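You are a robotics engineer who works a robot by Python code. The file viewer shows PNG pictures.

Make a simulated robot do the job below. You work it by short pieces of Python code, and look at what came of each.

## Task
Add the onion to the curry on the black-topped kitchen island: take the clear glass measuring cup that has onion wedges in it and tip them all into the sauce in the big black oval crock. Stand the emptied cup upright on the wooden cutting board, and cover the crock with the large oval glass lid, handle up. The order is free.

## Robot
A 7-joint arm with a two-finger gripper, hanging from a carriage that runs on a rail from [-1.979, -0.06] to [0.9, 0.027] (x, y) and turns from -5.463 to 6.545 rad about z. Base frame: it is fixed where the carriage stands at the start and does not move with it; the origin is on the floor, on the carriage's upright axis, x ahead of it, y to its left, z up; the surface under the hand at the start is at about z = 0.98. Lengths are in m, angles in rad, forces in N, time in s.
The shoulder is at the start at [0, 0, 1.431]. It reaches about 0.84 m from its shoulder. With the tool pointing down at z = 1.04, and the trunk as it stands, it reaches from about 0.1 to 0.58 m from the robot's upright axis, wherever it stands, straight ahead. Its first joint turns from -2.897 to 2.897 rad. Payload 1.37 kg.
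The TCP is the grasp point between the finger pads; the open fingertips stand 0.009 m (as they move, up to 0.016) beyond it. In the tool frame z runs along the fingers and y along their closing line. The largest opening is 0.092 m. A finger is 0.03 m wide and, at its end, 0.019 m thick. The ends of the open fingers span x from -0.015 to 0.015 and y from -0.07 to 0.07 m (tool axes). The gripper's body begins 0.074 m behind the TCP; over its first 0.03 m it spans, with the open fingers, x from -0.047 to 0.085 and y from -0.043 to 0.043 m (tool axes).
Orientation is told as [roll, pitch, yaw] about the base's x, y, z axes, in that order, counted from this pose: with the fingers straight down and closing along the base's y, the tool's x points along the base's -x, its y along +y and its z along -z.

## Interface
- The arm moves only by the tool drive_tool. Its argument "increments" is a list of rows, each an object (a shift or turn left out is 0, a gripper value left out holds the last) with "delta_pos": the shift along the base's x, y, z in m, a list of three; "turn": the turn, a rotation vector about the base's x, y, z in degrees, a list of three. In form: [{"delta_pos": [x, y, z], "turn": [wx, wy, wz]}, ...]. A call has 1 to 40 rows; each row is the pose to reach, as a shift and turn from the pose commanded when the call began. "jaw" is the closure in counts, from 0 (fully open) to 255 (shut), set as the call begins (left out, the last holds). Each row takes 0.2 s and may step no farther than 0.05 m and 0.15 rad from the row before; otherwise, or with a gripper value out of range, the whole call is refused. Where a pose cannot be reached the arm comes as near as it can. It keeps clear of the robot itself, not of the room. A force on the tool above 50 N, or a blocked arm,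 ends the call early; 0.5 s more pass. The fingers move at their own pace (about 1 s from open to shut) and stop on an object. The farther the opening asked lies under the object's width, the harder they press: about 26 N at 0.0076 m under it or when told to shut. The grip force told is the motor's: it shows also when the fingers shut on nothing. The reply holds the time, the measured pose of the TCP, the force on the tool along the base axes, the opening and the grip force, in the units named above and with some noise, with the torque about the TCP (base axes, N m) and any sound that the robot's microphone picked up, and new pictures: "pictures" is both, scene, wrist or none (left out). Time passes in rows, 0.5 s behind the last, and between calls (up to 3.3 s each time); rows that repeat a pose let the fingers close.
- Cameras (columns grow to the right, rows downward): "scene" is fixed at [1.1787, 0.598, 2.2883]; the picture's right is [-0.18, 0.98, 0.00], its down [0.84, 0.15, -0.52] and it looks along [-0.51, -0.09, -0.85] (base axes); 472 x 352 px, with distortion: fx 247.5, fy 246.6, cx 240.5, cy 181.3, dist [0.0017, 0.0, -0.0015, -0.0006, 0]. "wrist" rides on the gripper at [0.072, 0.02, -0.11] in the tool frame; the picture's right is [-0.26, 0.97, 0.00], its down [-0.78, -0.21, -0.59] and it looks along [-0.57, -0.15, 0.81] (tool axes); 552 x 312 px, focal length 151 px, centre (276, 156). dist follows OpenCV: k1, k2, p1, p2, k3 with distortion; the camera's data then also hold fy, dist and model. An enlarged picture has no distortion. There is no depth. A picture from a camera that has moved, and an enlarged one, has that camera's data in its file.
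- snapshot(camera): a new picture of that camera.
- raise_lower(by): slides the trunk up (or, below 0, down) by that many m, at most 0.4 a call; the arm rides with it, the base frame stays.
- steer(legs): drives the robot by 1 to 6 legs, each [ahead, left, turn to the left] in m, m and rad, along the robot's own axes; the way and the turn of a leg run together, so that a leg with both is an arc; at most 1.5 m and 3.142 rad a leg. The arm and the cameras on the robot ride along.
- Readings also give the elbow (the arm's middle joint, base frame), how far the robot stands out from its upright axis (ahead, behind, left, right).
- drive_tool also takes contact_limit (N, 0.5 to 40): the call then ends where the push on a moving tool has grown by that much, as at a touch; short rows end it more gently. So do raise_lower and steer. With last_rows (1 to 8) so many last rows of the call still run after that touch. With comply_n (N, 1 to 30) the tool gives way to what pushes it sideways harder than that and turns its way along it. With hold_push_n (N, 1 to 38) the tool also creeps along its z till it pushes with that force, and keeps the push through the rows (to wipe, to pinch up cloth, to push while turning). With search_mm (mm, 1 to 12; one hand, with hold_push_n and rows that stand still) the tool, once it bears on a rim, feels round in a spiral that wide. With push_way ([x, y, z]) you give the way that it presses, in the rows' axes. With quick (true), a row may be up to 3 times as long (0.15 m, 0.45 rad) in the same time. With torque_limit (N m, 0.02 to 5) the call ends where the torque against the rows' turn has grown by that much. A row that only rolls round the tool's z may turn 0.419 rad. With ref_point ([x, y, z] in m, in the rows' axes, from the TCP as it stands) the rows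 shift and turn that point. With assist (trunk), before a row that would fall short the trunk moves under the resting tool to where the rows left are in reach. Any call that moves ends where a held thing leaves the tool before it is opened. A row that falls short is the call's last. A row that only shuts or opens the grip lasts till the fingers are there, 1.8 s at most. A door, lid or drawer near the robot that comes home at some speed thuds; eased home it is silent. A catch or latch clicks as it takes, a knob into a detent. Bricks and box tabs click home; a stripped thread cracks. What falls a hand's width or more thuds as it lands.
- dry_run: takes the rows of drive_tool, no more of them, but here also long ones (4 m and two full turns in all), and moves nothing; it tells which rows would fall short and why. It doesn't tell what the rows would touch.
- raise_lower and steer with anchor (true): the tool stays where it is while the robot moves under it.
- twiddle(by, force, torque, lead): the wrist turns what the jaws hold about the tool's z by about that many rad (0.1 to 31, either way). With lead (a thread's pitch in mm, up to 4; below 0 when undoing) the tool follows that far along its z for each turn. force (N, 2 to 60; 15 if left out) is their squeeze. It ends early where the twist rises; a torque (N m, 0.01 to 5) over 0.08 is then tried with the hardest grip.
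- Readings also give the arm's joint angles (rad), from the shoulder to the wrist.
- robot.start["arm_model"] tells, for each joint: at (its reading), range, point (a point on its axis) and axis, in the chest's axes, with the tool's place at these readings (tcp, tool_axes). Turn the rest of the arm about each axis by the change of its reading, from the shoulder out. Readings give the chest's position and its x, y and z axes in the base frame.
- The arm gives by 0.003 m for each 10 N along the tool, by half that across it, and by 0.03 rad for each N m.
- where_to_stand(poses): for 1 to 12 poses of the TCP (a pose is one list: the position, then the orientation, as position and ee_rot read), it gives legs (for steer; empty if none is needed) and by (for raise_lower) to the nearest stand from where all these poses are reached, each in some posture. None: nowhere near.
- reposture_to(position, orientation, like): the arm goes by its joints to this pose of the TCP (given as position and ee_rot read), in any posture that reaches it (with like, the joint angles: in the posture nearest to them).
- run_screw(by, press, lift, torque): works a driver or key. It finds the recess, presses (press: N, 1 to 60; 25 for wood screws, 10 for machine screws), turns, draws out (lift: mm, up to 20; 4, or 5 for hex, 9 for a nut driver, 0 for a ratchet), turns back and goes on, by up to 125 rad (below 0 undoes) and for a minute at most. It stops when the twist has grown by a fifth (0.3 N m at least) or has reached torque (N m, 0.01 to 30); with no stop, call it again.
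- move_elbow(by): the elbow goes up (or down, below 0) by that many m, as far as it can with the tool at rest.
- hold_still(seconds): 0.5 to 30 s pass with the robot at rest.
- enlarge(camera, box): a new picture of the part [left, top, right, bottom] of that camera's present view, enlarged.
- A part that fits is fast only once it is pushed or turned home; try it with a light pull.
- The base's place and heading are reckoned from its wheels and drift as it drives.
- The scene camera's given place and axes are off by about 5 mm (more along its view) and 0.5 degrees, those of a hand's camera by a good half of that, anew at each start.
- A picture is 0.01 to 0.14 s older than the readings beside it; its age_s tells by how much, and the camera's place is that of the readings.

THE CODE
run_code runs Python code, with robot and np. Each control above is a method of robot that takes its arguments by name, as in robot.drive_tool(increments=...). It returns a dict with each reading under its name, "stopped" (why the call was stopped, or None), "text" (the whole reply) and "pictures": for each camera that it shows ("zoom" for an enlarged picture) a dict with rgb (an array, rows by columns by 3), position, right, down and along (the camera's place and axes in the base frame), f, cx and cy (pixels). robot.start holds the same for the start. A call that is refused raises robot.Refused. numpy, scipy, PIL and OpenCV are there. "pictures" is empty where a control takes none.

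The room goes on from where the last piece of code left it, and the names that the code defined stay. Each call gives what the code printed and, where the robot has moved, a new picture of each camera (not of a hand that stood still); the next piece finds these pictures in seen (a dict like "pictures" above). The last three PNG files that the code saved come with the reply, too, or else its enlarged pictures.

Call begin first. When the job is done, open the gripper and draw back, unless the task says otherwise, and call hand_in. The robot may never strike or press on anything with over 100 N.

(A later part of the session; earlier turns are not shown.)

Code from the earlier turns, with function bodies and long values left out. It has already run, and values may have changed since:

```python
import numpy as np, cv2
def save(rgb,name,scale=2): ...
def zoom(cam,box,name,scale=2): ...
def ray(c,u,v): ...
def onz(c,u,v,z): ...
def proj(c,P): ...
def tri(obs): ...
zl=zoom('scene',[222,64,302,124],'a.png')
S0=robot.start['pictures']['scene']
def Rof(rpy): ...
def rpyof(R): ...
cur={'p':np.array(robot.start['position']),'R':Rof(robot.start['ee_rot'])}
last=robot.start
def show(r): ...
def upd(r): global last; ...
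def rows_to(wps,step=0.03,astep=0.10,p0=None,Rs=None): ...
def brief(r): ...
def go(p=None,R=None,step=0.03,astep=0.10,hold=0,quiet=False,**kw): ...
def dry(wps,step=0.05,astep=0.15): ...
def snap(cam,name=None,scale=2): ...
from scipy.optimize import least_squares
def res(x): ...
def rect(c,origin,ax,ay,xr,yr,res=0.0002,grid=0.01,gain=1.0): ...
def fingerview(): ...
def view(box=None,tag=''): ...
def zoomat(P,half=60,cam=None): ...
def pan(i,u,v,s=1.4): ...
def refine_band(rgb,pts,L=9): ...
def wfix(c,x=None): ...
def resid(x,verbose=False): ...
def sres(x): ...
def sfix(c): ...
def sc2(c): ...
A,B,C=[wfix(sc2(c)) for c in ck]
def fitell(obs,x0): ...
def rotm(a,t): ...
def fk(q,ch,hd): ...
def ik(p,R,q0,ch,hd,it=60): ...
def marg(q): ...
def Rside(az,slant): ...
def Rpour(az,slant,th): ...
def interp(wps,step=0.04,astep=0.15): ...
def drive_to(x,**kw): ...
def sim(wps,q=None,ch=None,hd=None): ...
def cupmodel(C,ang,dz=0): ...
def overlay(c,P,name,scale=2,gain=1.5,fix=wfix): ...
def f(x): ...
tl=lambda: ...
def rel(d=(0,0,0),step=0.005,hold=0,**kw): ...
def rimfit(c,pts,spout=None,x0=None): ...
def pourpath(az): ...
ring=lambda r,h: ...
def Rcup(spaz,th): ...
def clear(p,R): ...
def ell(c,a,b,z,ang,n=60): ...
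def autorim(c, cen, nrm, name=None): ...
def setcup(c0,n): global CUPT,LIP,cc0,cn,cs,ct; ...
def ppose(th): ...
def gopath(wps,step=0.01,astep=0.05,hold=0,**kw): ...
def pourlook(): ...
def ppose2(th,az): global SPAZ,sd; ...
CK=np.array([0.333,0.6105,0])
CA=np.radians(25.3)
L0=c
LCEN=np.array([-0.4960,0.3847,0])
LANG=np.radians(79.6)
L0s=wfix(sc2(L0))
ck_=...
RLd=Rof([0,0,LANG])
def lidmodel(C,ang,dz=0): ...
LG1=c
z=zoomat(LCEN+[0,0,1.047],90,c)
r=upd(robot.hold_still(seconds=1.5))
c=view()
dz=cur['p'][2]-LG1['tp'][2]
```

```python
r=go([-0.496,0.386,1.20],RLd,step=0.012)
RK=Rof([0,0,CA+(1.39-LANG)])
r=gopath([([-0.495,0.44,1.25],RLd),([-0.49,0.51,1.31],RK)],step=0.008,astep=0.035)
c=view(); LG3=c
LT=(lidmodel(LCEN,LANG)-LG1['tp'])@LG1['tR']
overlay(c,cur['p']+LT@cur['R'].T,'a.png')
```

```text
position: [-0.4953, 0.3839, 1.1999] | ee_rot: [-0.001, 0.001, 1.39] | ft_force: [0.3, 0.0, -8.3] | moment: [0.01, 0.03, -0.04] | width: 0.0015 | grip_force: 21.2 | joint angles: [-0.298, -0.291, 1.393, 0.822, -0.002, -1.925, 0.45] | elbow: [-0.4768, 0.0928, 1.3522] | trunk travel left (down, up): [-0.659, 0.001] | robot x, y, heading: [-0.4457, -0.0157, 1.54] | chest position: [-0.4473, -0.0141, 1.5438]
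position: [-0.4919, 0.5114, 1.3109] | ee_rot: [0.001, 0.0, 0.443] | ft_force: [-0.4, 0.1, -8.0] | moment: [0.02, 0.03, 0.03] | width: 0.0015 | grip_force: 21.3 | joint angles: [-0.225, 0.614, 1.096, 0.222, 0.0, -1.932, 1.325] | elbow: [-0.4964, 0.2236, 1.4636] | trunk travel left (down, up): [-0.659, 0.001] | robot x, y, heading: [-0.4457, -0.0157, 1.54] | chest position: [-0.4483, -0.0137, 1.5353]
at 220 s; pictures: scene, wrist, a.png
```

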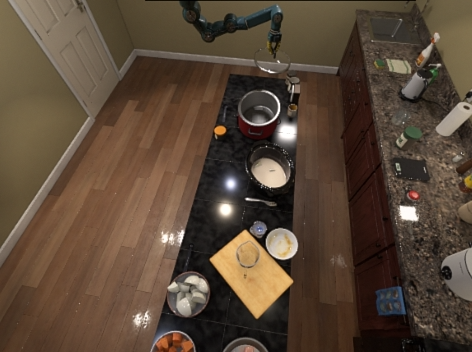

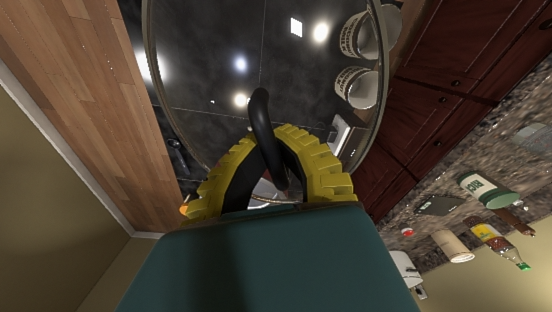

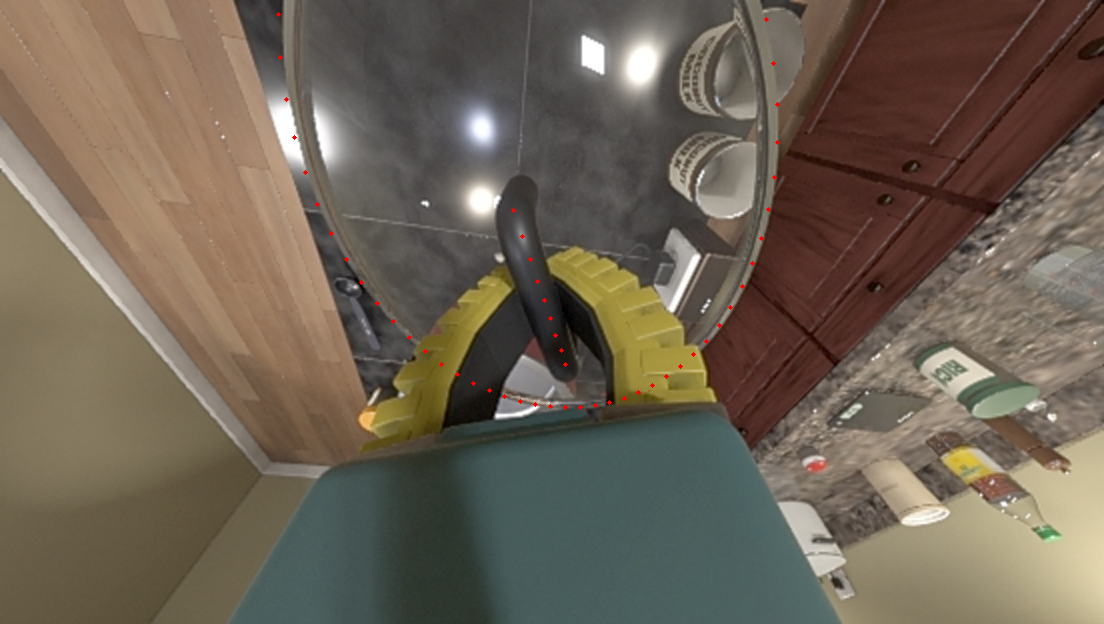

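```python
r=drive_to(0.345)
r=upd(robot.hold_still(seconds=1))
c=view(); LG4=c
overlay(c,np.vstack([cur['p']+LT@cur['R'].T,ell(CK,0.1466,0.1126,1.1124,CA)]),'a.png')
q=sim([(CK+[0,0,1.31],RK)]); sim([(CK+[0,0,1.25],RK),(CK+[0,0,1.175],RK)],q,np.array(last['chest position'])-[0,0,0.09])
```

```text
position: [0.2912, 0.5363, 1.3111] | ee_rot: [0.001, 0.0, 0.442] | ft_force: [-0.2, -0.4, -8.4] | moment: [-0.01, -0.01, 0.01] | width: 0.0015 | grip_force: 20.8 | joint angles: [-0.225, 0.613, 1.096, 0.222, 0.0, -1.932, 1.323] | elbow: [0.2868, 0.2446, 1.4611] | trunk travel left (down, up): [-0.654, 0.006] | robot x, y, heading: [0.3314, 0.0106, 1.54] | chest position: [0.3341, 0.0099, 1.5345]
    [-0.14  1.23  0.22  0.36  0.   -1.81  1.23] err 0.0 marg 0.03 jump 0.35 pts [[0.3, 0.31, 1.5], [0.29, 0.41, 1.49], [0.33, 0.61, 1.53]]
    [-0.14  1.3   0.17  0.41  0.   -1.87  1.23] err 0.0 marg 0.14 jump 0.06 pts [[0.3, 0.32, 1.42], [0.29, 0.42, 1.41], [0.33, 0.61, 1.47]]
    [-0.14  1.19  0.11  0.45  0.   -1.75  1.23] err 0.0 marg 0.13 jump 0.07 pts [[0.3, 0.31, 1.38], [0.29, 0.41, 1.36], [0.33, 0.61, 1.4]]
at 225 s; pictures: scene, wrist, a.png
```

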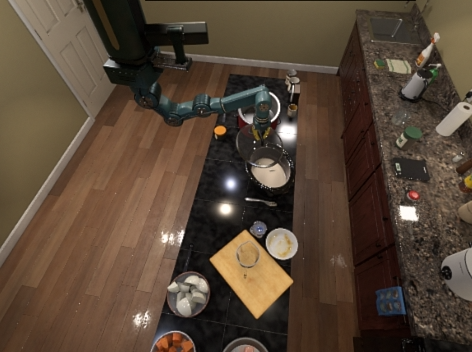

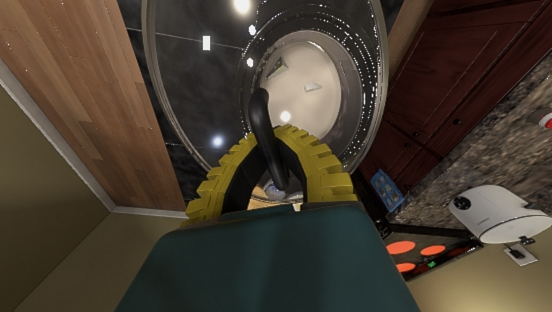

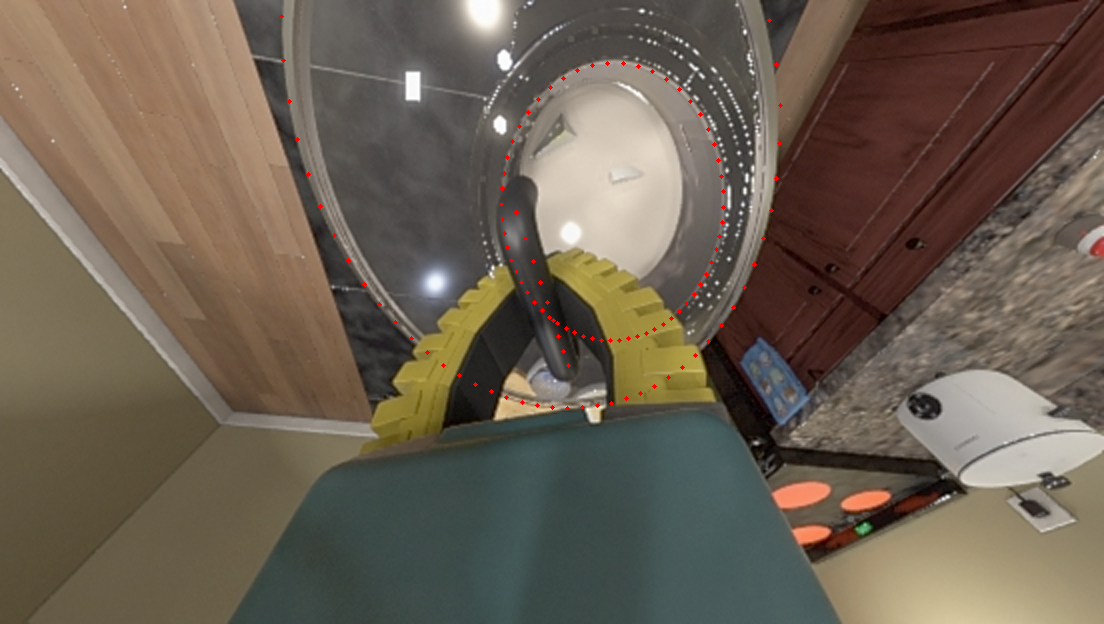

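```python
r=go(CK+[0,0,1.30],RK,step=0.008)
r=upd(robot.raise_lower(by=-0.08)); brief(r)
r=upd(robot.hold_still(seconds=1))
c=view(); LG5=c
zz=dict(robot.enlarge(camera='wrist',box=[100,0,460,203])['pictures']['zoom'],tp=c['tp'],tR=c['tR']); LG5z=zz
overlay(zz,np.vstack([cur['p']+LT@cur['R'].T,ell(CK,0.1466,0.1126,1.1124,CA)]),'a.png',gain=1.7)
zs=robot.enlarge(camera='scene',box=[230,130,310,190])['pictures']['zoom']; LS5=zs
overlay(zs,np.vstack([cur['p']+LT@cur['R'].T,ell(CK,0.174,0.141,1.123,CA)]),'b.png',fix=sfix)
```

```text
position: [0.3335, 0.61, 1.2978] | ee_rot: [0.001, 0.0, 0.442] | ft_force: [0.0, 0.3, -7.6] | moment: [0.01, 0.03, 0.03] | width: 0.0015 | grip_force: 21.0 | joint angles: [-0.133, 1.265, 0.335, 0.15, 0.0, -1.749, 1.232] | elbow: [0.3078, 0.3114, 1.5038] | trunk travel left (down, up): [-0.654, 0.006] | robot x, y, heading: [0.3316, 0.0107, 1.538] | chest position: [0.3347, 0.0096, 1.5112]
position: [0.3346, 0.6103, 1.2196] | ee_rot: [0.001, 0.0, 0.442] | ft_force: [0.5, -0.1, -8.2] | moment: [-0.01, 0.01, 0.03] | width: 0.0015 | grip_force: 21.2 | joint angles: [-0.131, 1.269, 0.312, 0.169, 0.0, -1.751, 1.23] | elbow: [0.304, 0.3133, 1.4254] | trunk travel left (down, up): [-0.55, 0.11] | robot x, y, heading: [0.3316, 0.0107, 1.538] | chest position: [0.3341, 0.0088, 1.434]
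at 231 s; pictures: scene, wrist, a.png, b.png
```

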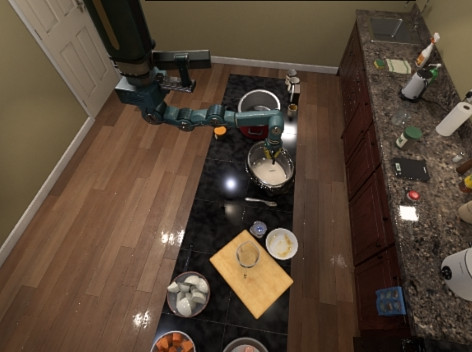

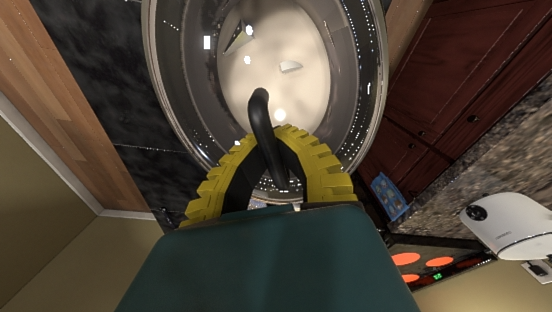

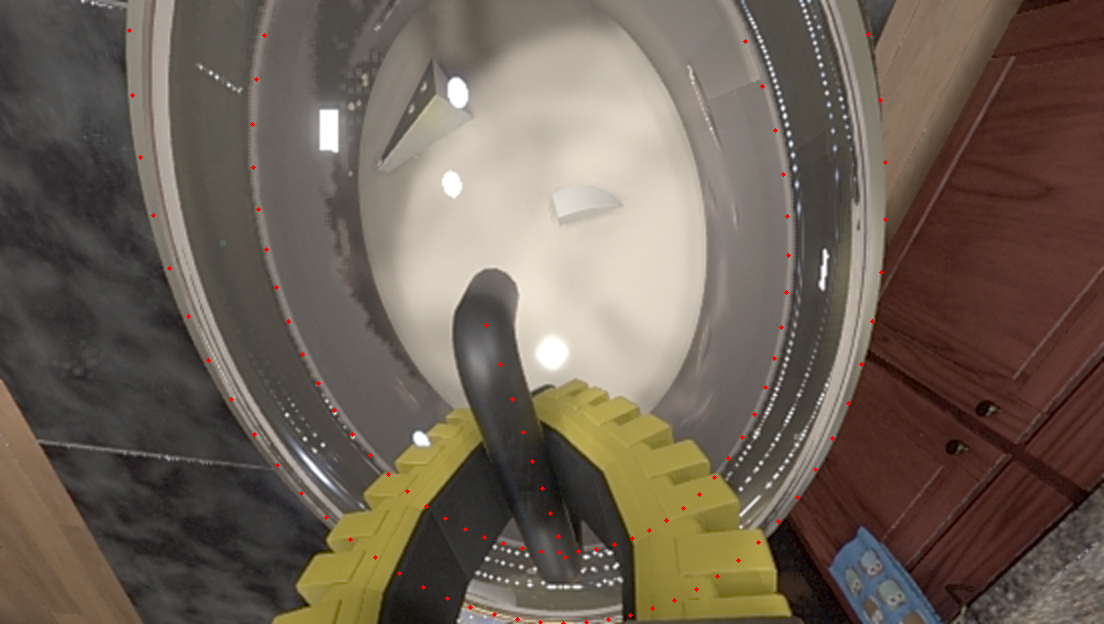

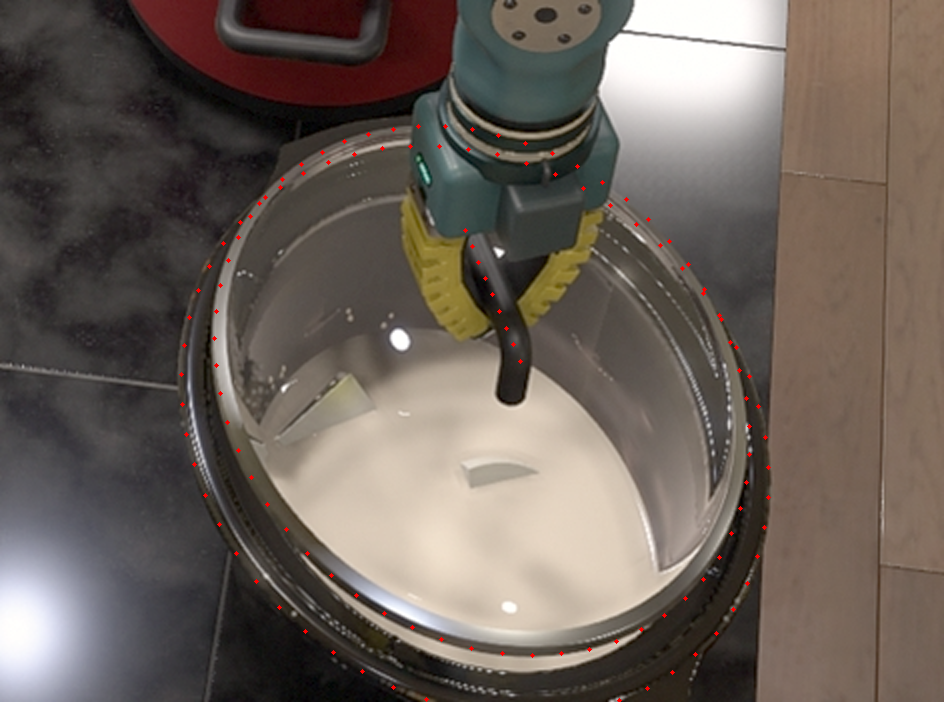

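```python
r=go(CK+[0,0.001,1.197],RK,step=0.004,contact_limit=3)
r=upd(robot.hold_still(seconds=1)); brief(r)
c=view(); LG6=c
zz=dict(robot.enlarge(camera='wrist',box=[100,0,460,203])['pictures']['zoom'],tp=c['tp'],tR=c['tR']); LG6z=zz
save((255*(zz['rgb']/255.)**(1/1.7)).astype(np.uint8),'a.png',2)
zs=robot.enlarge(camera='scene',box=[230,136,310,196])['pictures']['zoom']; LS6=zs
save((255*(zs['rgb']/255.)**(1/1.6)).astype(np.uint8),'b.png',2)
```

```text
position: [0.3321, 0.6113, 1.1959] | ee_rot: [0.001, 0.0, 0.442] | ft_force: [0.3, 0.0, -8.6] | moment: [0.02, 0.01, 0.01] | width: 0.0015 | grip_force: 21.1 | joint angles: [-0.133, 1.265, 0.276, 0.192, 0.0, -1.733, 1.232] | elbow: [0.3041, 0.3129, 1.4082] | trunk travel left (down, up): [-0.55, 0.11] | robot x, y, heading: [0.3316, 0.0107, 1.538] | chest position: [0.3336, 0.0107, 1.4242]
position: [0.3322, 0.6114, 1.1961] | ee_rot: [0.001, 0.0, 0.442] | ft_force: [0.0, 0.8, -7.6] | mean force: [0.05, 0.16, -8.26] | moment: [0.01, 0.0, 0.01] | width: 0.0015 | grip_force: 21.5 | joint angles: [-0.133, 1.265, 0.276, 0.192, 0.0, -1.733, 1.232] | elbow: [0.3041, 0.3129, 1.4082] | trunk travel left (down, up): [-0.543, 0.117] | robot x, y, heading: [0.3316, 0.0107, 1.538] | chest position: [0.3336, 0.0107, 1.4242]
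at 234 s; pictures: scene, wrist, a.png, b.png
```

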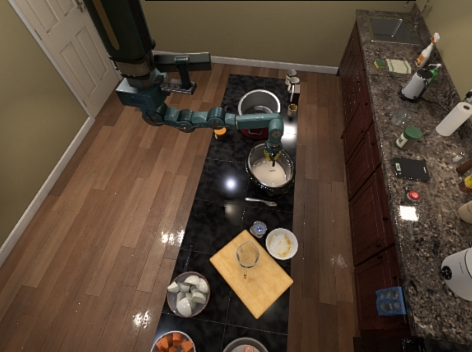

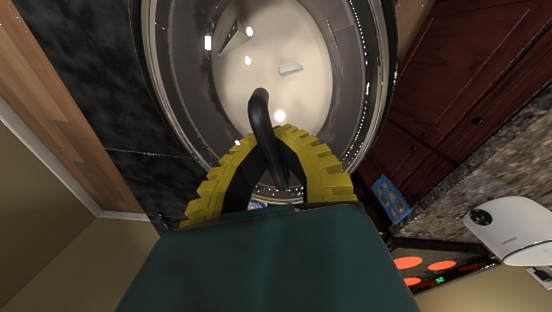

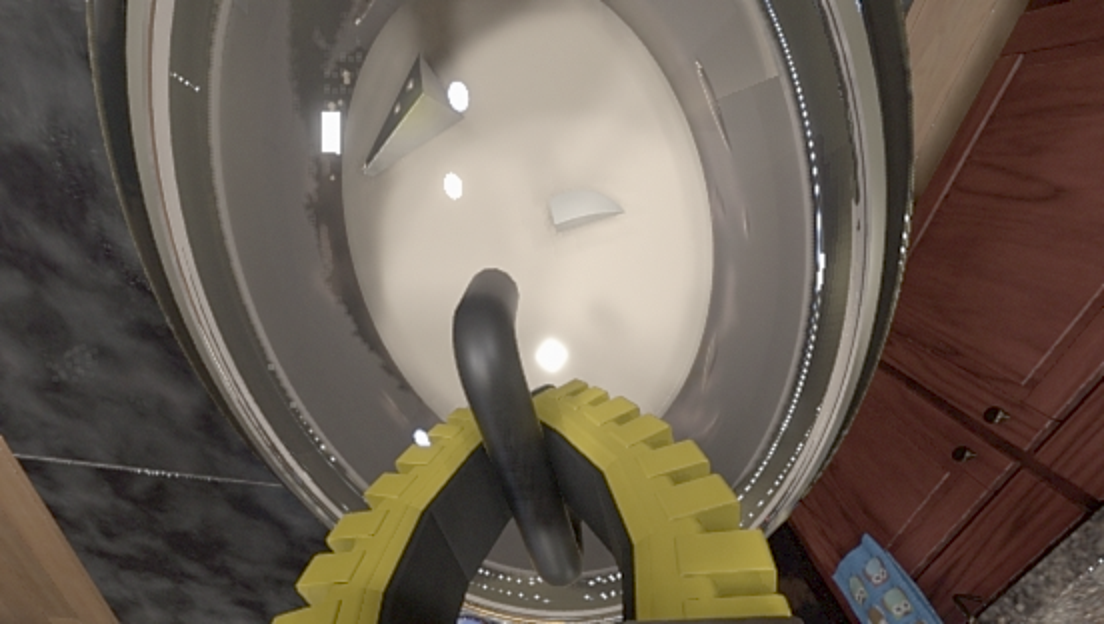

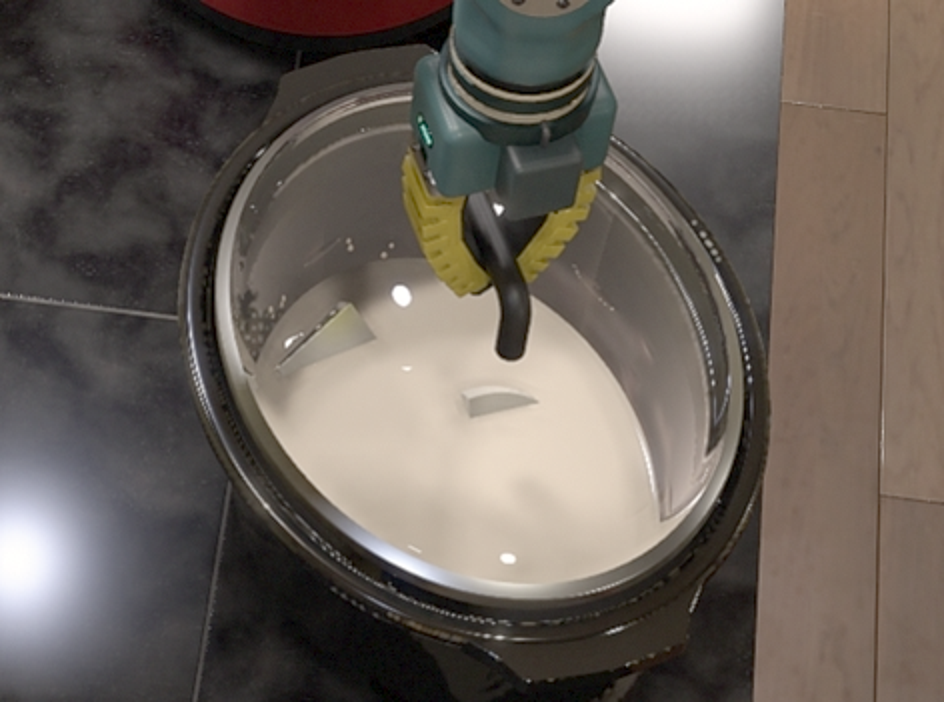

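```python
def fitfix(obs,a,b,z,freez=False):
    def f(x):
        out=[]
        for c,pts in obs:
            for u,v in pts:
                P=onz(c,u,v,z+(x[3] if freez else 0))-[x[0],x[1],0]
                aa=P[0]*np.cos(x[2])+P[1]*np.sin(x[2]); bb=-P[0]*np.sin(x[2])+P[1]*np.cos(x[2])
                rr=np.hypot(aa/a,bb/b); out.append((rr-1)*np.hypot(aa,bb)/rr)
        return np.array(out+[x[3]*0.01])
    s=least_squares(f,[0.333,0.61,0.44,0]); print(s.x[:2].round(4),np.degrees(s.x[2]).round(1),(z+s.x[3]).round(4),np.std(s.fun).round(4))
Wz=wfix(sc2(LG6z)); Sz=sfix(sc2(LS6)); zlid=0.9842+cur['p'][2]-LG1['tp'][2]
lw=[(126,20),(133,120),(153,230),(185,320),(235,410),(300,500),(866,20),(882,120),(885,220),(873,320),(840,430),(800,495),(560,621)]
cw=[(88,10),(98,110),(120,210),(160,315),(215,420),(905,10),(914,130),(910,220),(888,330),(850,430)]
ls=[(214,290),(228,205),(270,135),(340,92),(400,82),(620,145),(690,225),(735,320),(745,400),(725,490),(670,560),(600,595),(520,602),(430,580),(330,525),(260,440),(225,365)]
cs_=[(178,313),(200,208),(260,128),(620,140),(710,233),(765,358),(768,448),(735,543),(640,620),(520,642),(400,618),(300,558),(220,458)]
for fz in (False,True):
    print('wrist lid',end=' ');fitfix([(Wz,lw)],0.1601,0.1252,zlid,fz); print('wrist crock',end=' ');fitfix([(Wz,cw)],0.1742,0.141,1.1225,fz)
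print('scene lid',end=' ');fitfix([(Sz,ls)],0.1601,0.1252,zlid); print('scene crock',end=' ');fitfix([(Sz,cs_)],0.1742,0.141,1.1225)
```

```text
wrist lid [0.3342 0.6123] 28.0 1.1337 0.0012
wrist crock [0.3319 0.61  ] 28.5 1.1225 0.0017
wrist lid [0.3334 0.612 ] 26.0 1.136 0.001
wrist crock [0.336  0.6101] 23.1 1.1269 0.0004
scene lid [0.3297 0.6115] 27.2 1.1337 0.001
scene crock [0.3321 0.6102] 26.9 1.1225 0.0007
at 234 s; pictures: none, as the robot has not moved
```

```python
r=rel([0.0018,-0.0013,-0.002],0.002,hold=1)
r=rel([0,0,-0.022],0.0015,contact_limit=6)
r=upd(robot.hold_still(seconds=1)); brief(r)
c=view(); LG7=c
zz=dict(robot.enlarge(camera='wrist',box=[100,0,460,203])['pictures']['zoom'],tp=c['tp'],tR=c['tR'])
save((255*(zz['rgb']/255.)**(1/1.7)).astype(np.uint8),'a.png',2)
zs=robot.enlarge(camera='scene',box=[230,136,310,196])['pictures']['zoom']; LS7=zs
save((255*(zs['rgb']/255.)**(1/1.6)).astype(np.uint8),'b.png',2)
```

```text
position: [0.3359, 0.6106, 1.1964] | ee_rot: [0.001, 0.0, 0.442] | ft_force: [0.2, -0.5, -7.6] | moment: [0.0, 0.01, -0.03] | width: 0.0015 | grip_force: 21.1 | joint angles: [-0.129, 1.269, 0.297, 0.213, 0.0, -1.778, 1.229] | elbow: [0.3045, 0.3144, 1.3931] | trunk travel left (down, up): [-0.543, 0.117] | robot x, y, heading: [0.3316, 0.0107, 1.538] | chest position: [0.3345, 0.0092, 1.4065]
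position: [0.3332, 0.6091, 1.1856] | ee_rot: [0.001, 0.0, 0.443] | ft_force: [-3.2, 0.9, -7.3] | moment: [-0.03, 0.01, 0.02] | width: 0.001 | grip_force: 21.1 | joint angles: [-0.131, 1.239, 0.309, 0.218, 0.0, -1.766, 1.229] | elbow: [0.3044, 0.3139, 1.3876] | trunk travel left (down, up): [-0.525, 0.135] | robot x, y, heading: [0.3316, 0.0107, 1.538] | chest position: [0.3343, 0.0093, 1.4065] | stopped in row 8: the force on the tool changed by as much as was asked; the commanded pose now lies on the row's line, as far along as the tool got
position: [0.3332, 0.6091, 1.1856] | ee_rot: [0.001, 0.0, 0.443] | ft_force: [-2.0, 0.5, -7.1] | mean force: [-2.74, 0.77, -6.71] | moment: [-0.01, 0.0, 0.05] | width: 0.001 | grip_force: 21.3 | joint angles: [-0.131, 1.239, 0.309, 0.218, 0.0, -1.766, 1.229] | elbow: [0.3044, 0.3139, 1.3876] | trunk travel left (down, up): [-0.525, 0.135] | robot x, y, heading: [0.3316, 0.0107, 1.538] | chest position: [0.3343, 0.0093, 1.4065]
at 239 s; pictures: scene, wrist, a.png, b.png
```

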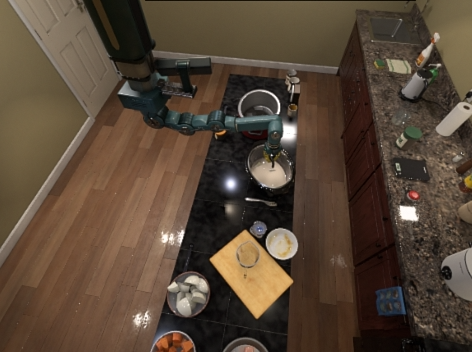

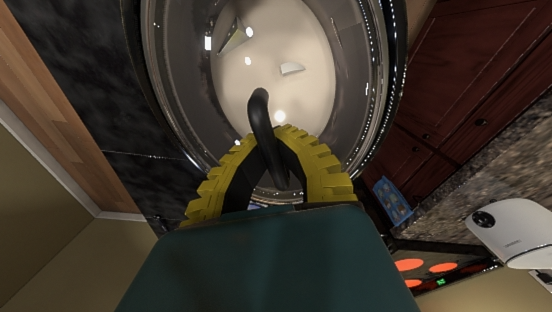

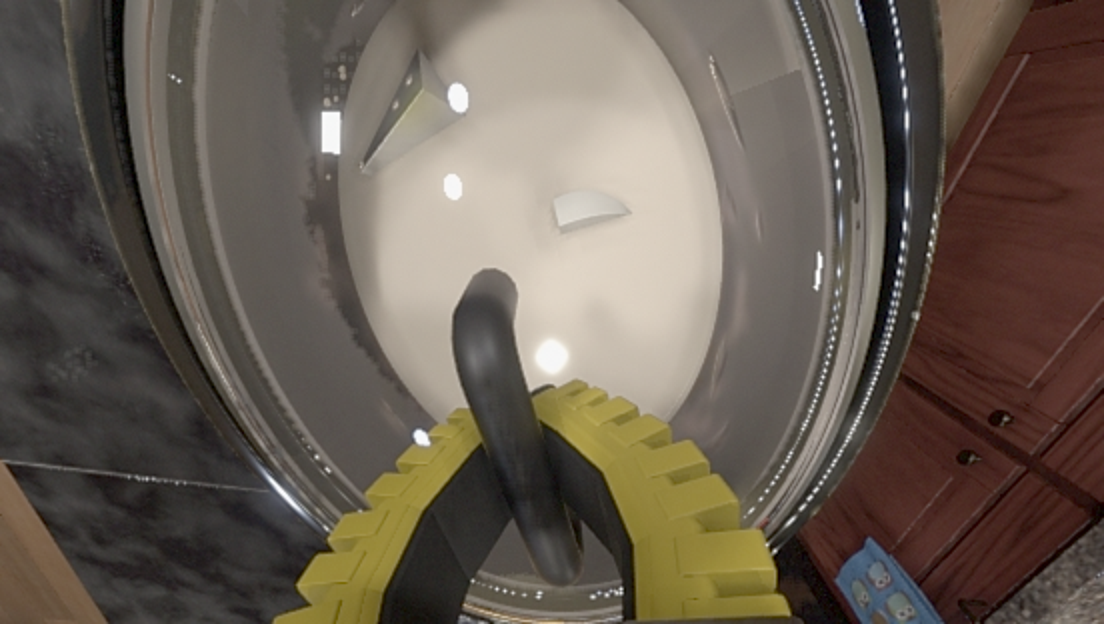

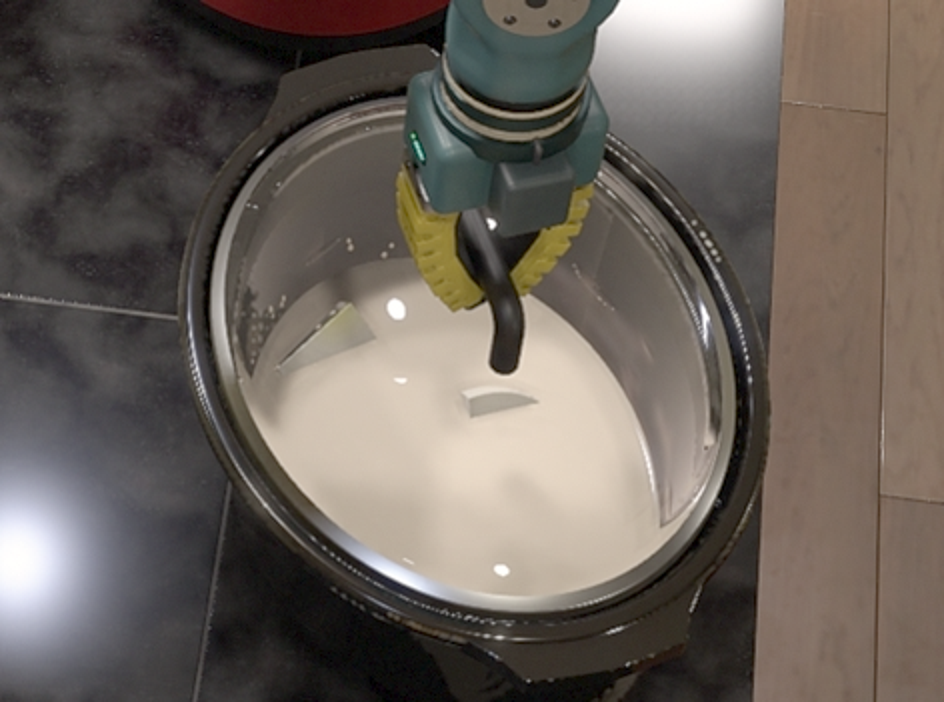

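```python
r=rel([-0.0014,0.0008,0],0.001,hold=4)
r=rel([0,0,-0.010],0.001,contact_limit=6)
r=upd(robot.hold_still(seconds=1)); brief(r)
```

```text
position: [0.333, 0.6104, 1.1847] | ee_rot: [0.001, 0.0, 0.442] | ft_force: [0.3, -0.2, -7.9] | mean force: [0.0, -0.14, -7.68] | moment: [-0.01, -0.02, 0.01] | width: 0.001 | grip_force: 20.9 | joint angles: [-0.133, 1.253, 0.291, 0.216, 0.0, -1.761, 1.232] | elbow: [0.3026, 0.3155, 1.3897] | trunk travel left (down, up): [-0.525, 0.135] | robot x, y, heading: [0.3317, 0.0107, 1.538] | chest position: [0.3346, 0.0092, 1.4065]
position: [0.3327, 0.6109, 1.1826] | ee_rot: [-0.001, 0.002, 0.442] | ft_force: [-0.6, 0.9, -6.6] | moment: [-0.02, -0.02, 0.02] | width: 0.0002 | grip_force: 20.3 | joint angles: [-0.133, 1.246, 0.293, 0.218, 0.0, -1.759, 1.232] | elbow: [0.3025, 0.3159, 1.3874] | trunk travel left (down, up): [-0.525, 0.135] | robot x, y, heading: [0.3316, 0.0107, 1.538] | chest position: [0.3345, 0.0093, 1.4065] | stopped in row 8: the force on the tool changed by as much as was asked; the commanded pose now lies on the row's line, as far along as the tool got
position: [0.3327, 0.611, 1.1826] | ee_rot: [0.001, 0.002, 0.442] | ft_force: [0.3, 0.1, -7.7] | mean force: [0.02, -0.17, -7.24] | moment: [-0.02, 0.02, 0.02] | width: 0.0002 | grip_force: 20.8 | joint angles: [-0.133, 1.246, 0.293, 0.218, 0.002, -1.758, 1.232] | elbow: [0.3025, 0.3159, 1.3874] | trunk travel left (down, up): [-0.525, 0.135] | robot x, y, heading: [0.3316, 0.0107, 1.538] | chest position: [0.3345, 0.0092, 1.4065]
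at 243 s; pictures: scene, wrist
```

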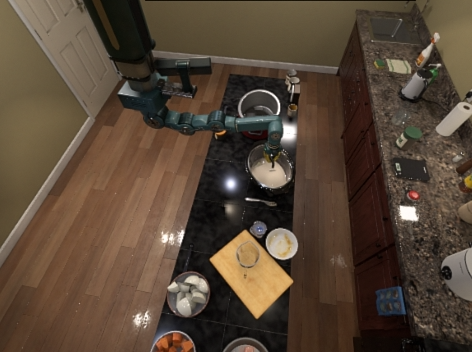

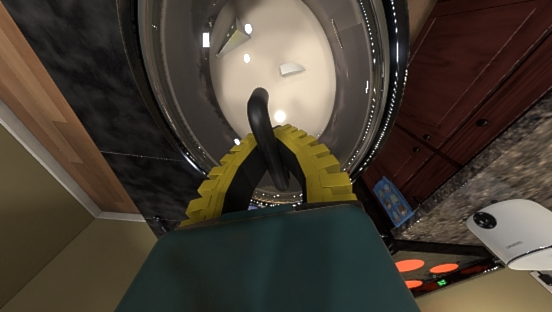

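```python
r=rel([0,0,-0.001],0.001,hold=4)
r=rel([0,0,-0.001],0.001,hold=4)
zs=robot.enlarge(camera='scene',box=[230,136,310,196])['pictures']['zoom']
save((255*(zs['rgb']/255.)**(1/1.6)).astype(np.uint8),'b.png',2)
```

```text
position: [0.3336, 0.6108, 1.1842] | ee_rot: [0.001, 0.0, 0.442] | ft_force: [1.0, -0.6, -5.4] | mean force: [0.3, 0.13, -6.42] | moment: [-0.03, 0.01, 0.01] | width: 0.0002 | grip_force: 20.9 | joint angles: [-0.133, 1.251, 0.286, 0.218, 0.0, -1.756, 1.232] | elbow: [0.3025, 0.3159, 1.3874] | trunk travel left (down, up): [-0.525, 0.135] | robot x, y, heading: [0.3316, 0.0107, 1.538] | chest position: [0.3346, 0.0093, 1.4065]
position: [0.3336, 0.6108, 1.1841] | ee_rot: [0.001, 0.0, 0.442] | ft_force: [0.0, 1.0, -4.1] | mean force: [0.2, 1.01, -3.44] | moment: [-0.03, 0.0, -0.03] | width: 0.0002 | grip_force: 20.5 | joint angles: [-0.133, 1.246, 0.293, 0.218, 0.0, -1.756, 1.232] | elbow: [0.3008, 0.3156, 1.3833] | trunk travel left (down, up): [-0.525, 0.135] | robot x, y, heading: [0.3316, 0.0107, 1.538] | chest position: [0.3346, 0.0095, 1.4066]
at 245 s; pictures: scene, wrist, b.png
```

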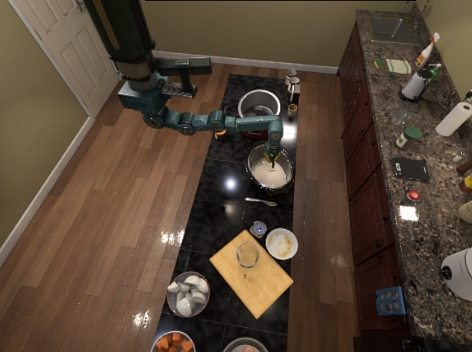

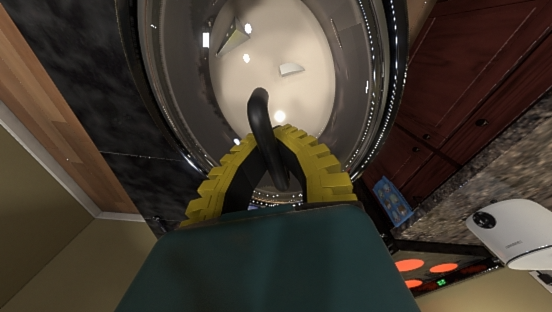

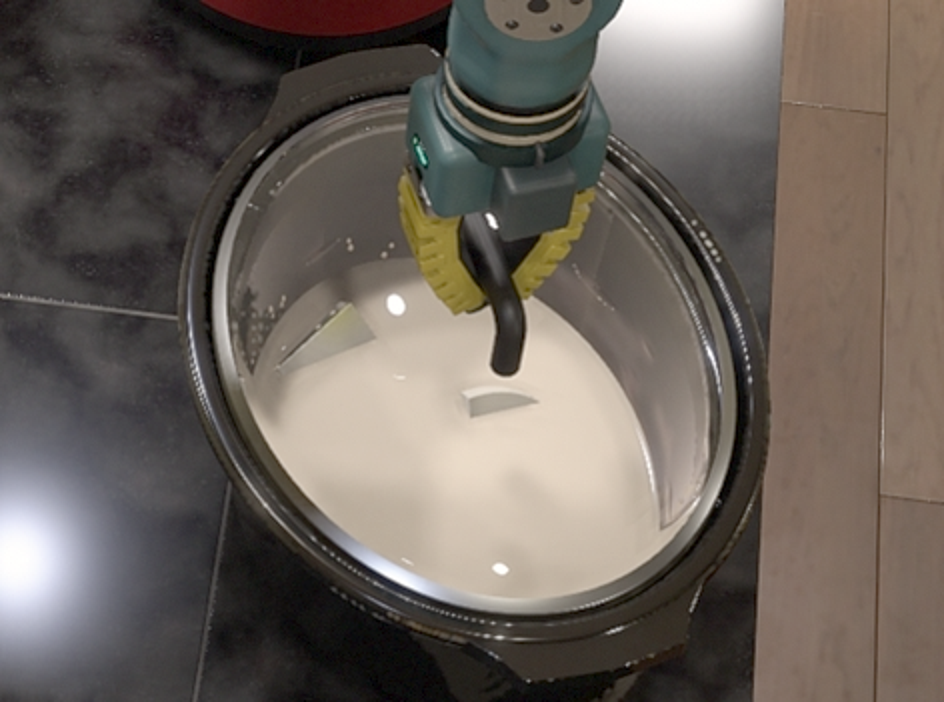

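```python
r=rel([0,0,-0.0007],0.001,hold=3)
r=upd(robot.drive_tool(increments=[{'delta_pos':[0,0,0]}]*7,jaw=110)); brief(r)
r=upd(robot.raise_lower(by=0.06,contact_limit=4)); brief(r)
r=upd(robot.raise_lower(by=0.06)); brief(r)
r=go([0.30,0.56,1.30],Rof([0,0,np.radians(60)]),jaw=0)
c=view(); F1=c
zz=dict(robot.enlarge(camera='wrist',box=[120,0,440,210])['pictures']['zoom'],tp=c['tp'],tR=c['tR']); F1z=zz
save((255*(zz['rgb']/255.)**(1/1.7)).astype(np.uint8),'a.png',2)
```

```text
position: [0.3336, 0.6108, 1.1841] | ee_rot: [0.001, 0.0, 0.442] | ft_force: [0.3, 1.1, -3.2] | mean force: [0.11, 1.23, -3.52] | moment: [-0.02, 0.0, 0.01] | width: 0.0002 | grip_force: 21.1 | joint angles: [-0.133, 1.246, 0.293, 0.218, 0.0, -1.756, 1.232] | elbow: [0.3008, 0.3156, 1.3833] | trunk travel left (down, up): [-0.525, 0.135] | robot x, y, heading: [0.3316, 0.0107, 1.538] | chest position: [0.3345, 0.0095, 1.4065]
position: [0.3337, 0.611, 1.184] | ee_rot: [0.003, 0.0, 0.442] | ft_force: [0.6, 0.0, -0.2] | mean force: [0.17, 0.24, -0.49] | moment: [0.01, -0.02, -0.01] | width: 0.0529 | grip_force: 2.4 | joint angles: [-0.133, 1.243, 0.295, 0.22, 0.0, -1.756, 1.232] | elbow: [0.3025, 0.3135, 1.3844] | trunk travel left (down, up): [-0.525, 0.135] | robot x, y, heading: [0.3316, 0.0107, 1.538] | chest position: [0.3345, 0.0096, 1.4065]
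position: [0.3333, 0.6108, 1.2432] | ee_rot: [0.003, 0.0, 0.442] | ft_force: [0.2, 0.7, -0.5] | moment: [-0.02, 0.0, -0.02] | width: 0.0529 | grip_force: 2.1 | joint angles: [-0.133, 1.251, 0.307, 0.195, 0.0, -1.752, 1.232] | elbow: [0.3029, 0.3114, 1.4488] | trunk travel left (down, up): [-0.585, 0.075] | robot x, y, heading: [0.3316, 0.0107, 1.538] | chest position: [0.3343, 0.0101, 1.4625]
position: [0.3327, 0.6101, 1.3028] | ee_rot: [0.003, 0.0, 0.442] | ft_force: [-1.1, -0.4, -0.5] | moment: [-0.03, -0.01, -0.01] | width: 0.0529 | grip_force: 2.6 | joint angles: [-0.133, 1.262, 0.305, 0.187, 0.0, -1.752, 1.232] | elbow: [0.3021, 0.3124, 1.5061] | trunk travel left (down, up): [-0.645, 0.015] | robot x, y, heading: [0.3316, 0.0107, 1.538] | chest position: [0.3345, 0.0105, 1.5189]
position: [0.3005, 0.5612, 1.3005] | ee_rot: [-0.006, -0.002, 1.048] | ft_force: [-0.2, -0.5, -0.4] | moment: [-0.03, -0.04, 0.01] | width: 0.0919 | grip_force: 0.0 | joint angles: [-0.202, 0.81, 0.846, 0.298, -0.005, -1.957, 0.693] | elbow: [0.2884, 0.2707, 1.4493] | trunk travel left (down, up): [-0.639, 0.021] | robot x, y, heading: [0.3316, 0.0107, 1.538] | chest position: [0.335, 0.0111, 1.5047]
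at 257 s; pictures: scene, wrist, a.png
```

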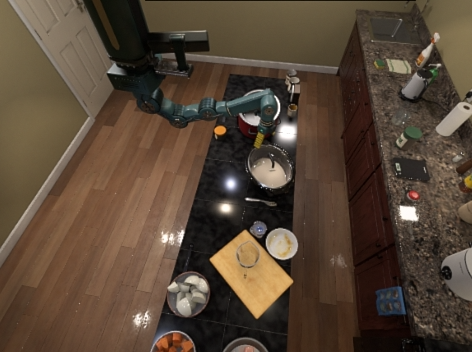

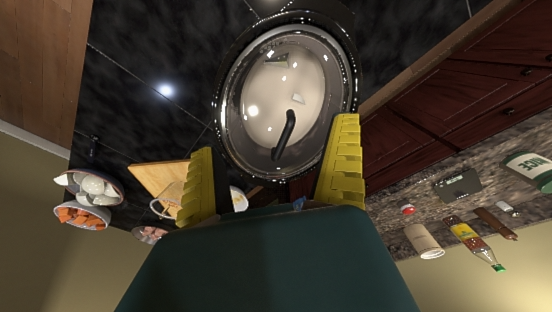

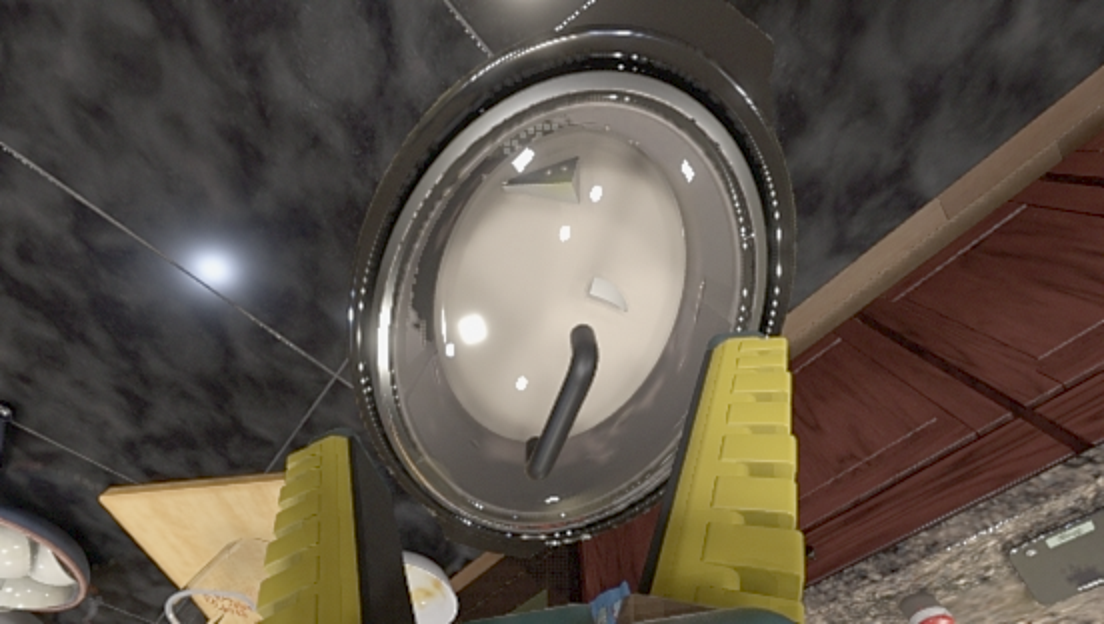

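```python
T1=(np.array([0.38,0.46,1.25]),Rof([0,0,np.radians(30)])); T2=(np.array([0.40,0.35,1.20]),Rside(135,12))
sim([T1,T2]); rr=dry([T1,T2])
if 'every row' in rr['text']:
    go(*T1,quiet=True); go(*T2,astep=0.1)
    rel([0,0,-0.09],0.015,contact_limit=5)
c=view()
zz=robot.enlarge(camera='wrist',box=[170,0,450,158])['pictures']['zoom']
save((255*(zz['rgb']/255.)**(1/1.7)).astype(np.uint8),'a.png',2)
zs=robot.enlarge(camera='scene',box=[230,136,310,196])['pictures']['zoom']
save((255*(zs['rgb']/255.)**(1/1.6)).astype(np.uint8),'b.png',2)
S1=robot.snapshot(camera='scene')['pictures']['scene']
save(np.hstack([S0['rgb'][55:352,140:320],S1['rgb'][55:352,140:320]]),'c.png',3)
```

```text
[-0.07  0.08  1.44  0.51  0.   -2.01  1.08] err 0.008 marg 0.0 jump 0.2 pts [[0.33, 0.18, 1.38], [0.33, 0.28, 1.39], [0.38, 0.46, 1.47]]
    [ 0.8  -0.67  0.95  1.61  1.39 -1.68  1.88] err 0.009 marg 0.0 jump 0.13 pts [[0.32, -0.0, 1.24], [0.39, 0.06, 1.24], [0.55, 0.2, 1.25]]
every row is in reach
position: [0.401, 0.351, 1.2] | ee_rot: [0.008, 1.364, -0.776] | ft_force: [0.1, 0.2, -0.1] | moment: [0.0, 0.0, 0.02] | width: 0.0919 | grip_force: 0.0 | joint angles: [0.796, -0.967, 1.604, 0.998, 1.367, -1.628, 1.623] | elbow: [0.3279, 0.0047, 1.3214] | trunk travel left (down, up): [-0.651, 0.009] | robot x, y, heading: [0.3316, 0.0107, 1.538] | chest position: [0.334, 0.01, 1.5152]
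position: [0.4009, 0.3505, 1.1109] | ee_rot: [0.002, 1.366, -0.778] | ft_force: [0.8, 0.4, -0.1] | moment: [0.0, 0.01, 0.01] | width: 0.0919 | grip_force: 0.0 | joint angles: [0.796, -0.77, 1.382, 0.846, 1.361, -1.592, 1.45] | elbow: [0.3399, 0.0166, 1.2809] | trunk travel left (down, up): [-0.633, 0.027] | robot x, y, heading: [0.3316, 0.0107, 1.538] | chest position: [0.3345, 0.0112, 1.5021]
at 268 s; pictures: scene, wrist, a.png, b.png, c.png
```

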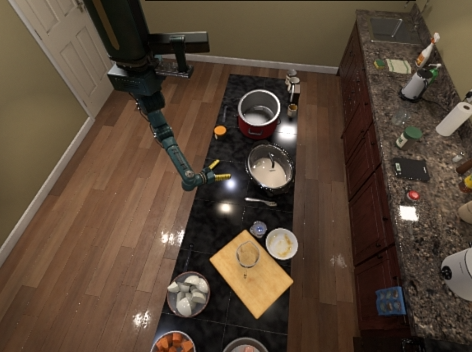

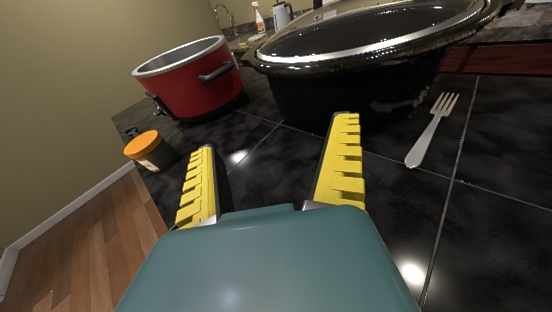

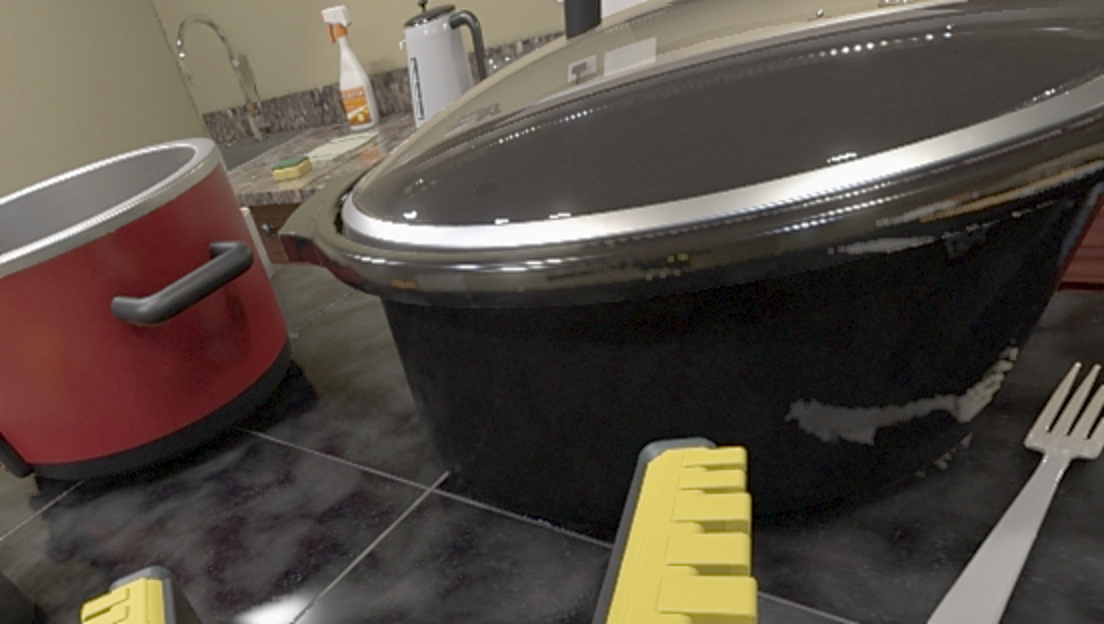

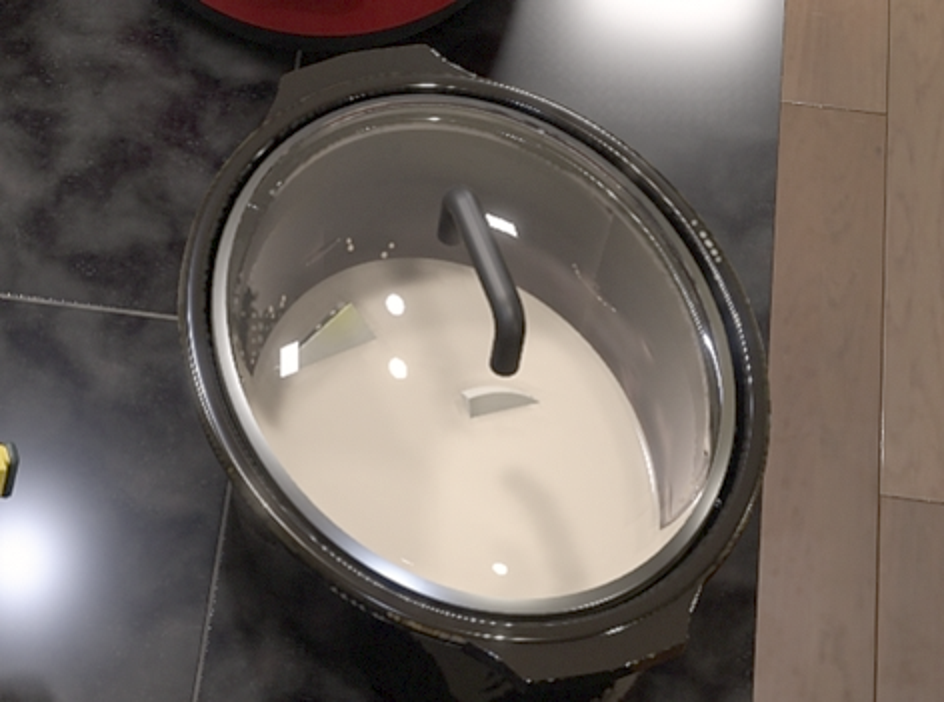

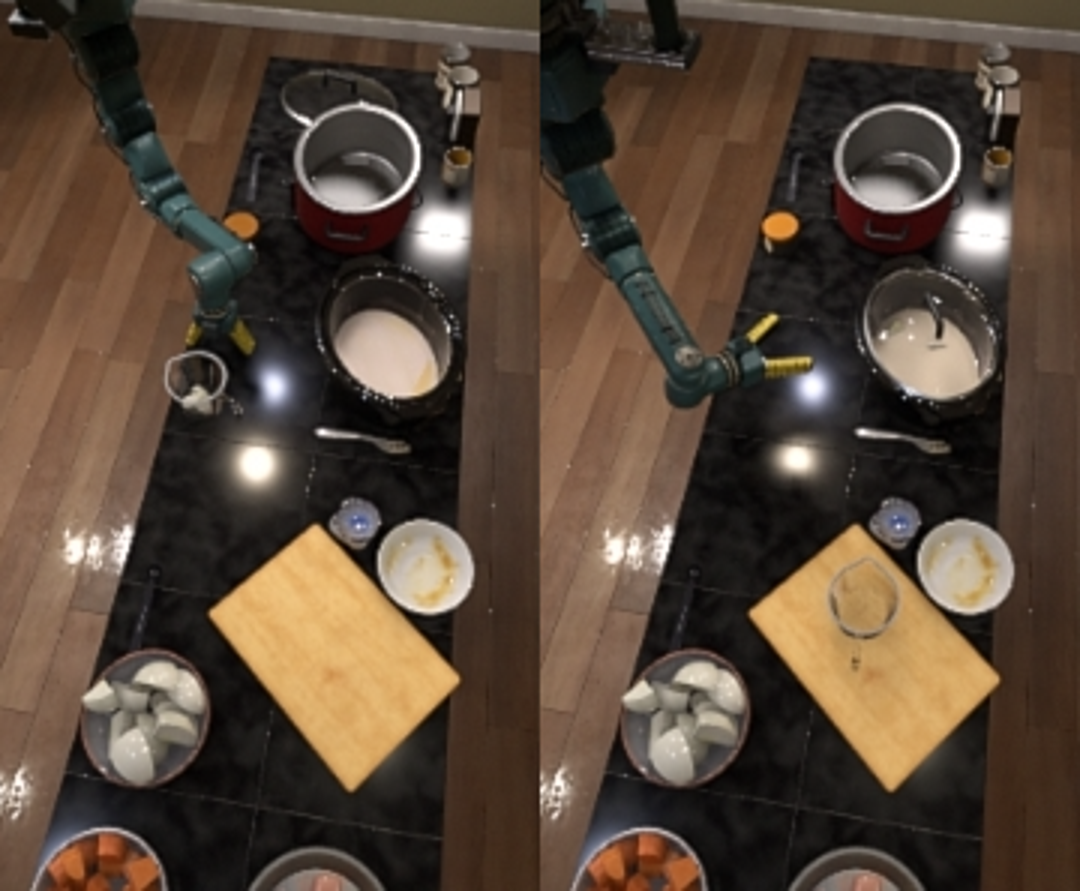

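```python
r=rel([0.0,0.0,0.12],0.02)
zs=zoom('scene',[205,225,300,300],'a.png')
```

```text
position: [0.4014, 0.3513, 1.2293] | ee_rot: [0.004, 1.362, -0.779] | ft_force: [-1.2, -0.3, 1.1] | moment: [-0.04, 0.02, -0.03] | width: 0.0919 | grip_force: 0.2 | joint angles: [0.801, -1.037, 1.669, 1.114, 1.374, -1.653, 1.733] | elbow: [0.3226, 0.0006, 1.3173] | trunk travel left (down, up): [-0.621, 0.039] | robot x, y, heading: [0.3316, 0.0107, 1.538] | chest position: [0.3345, 0.0112, 1.502]
at 269 s; pictures: scene, wrist, a.png
```

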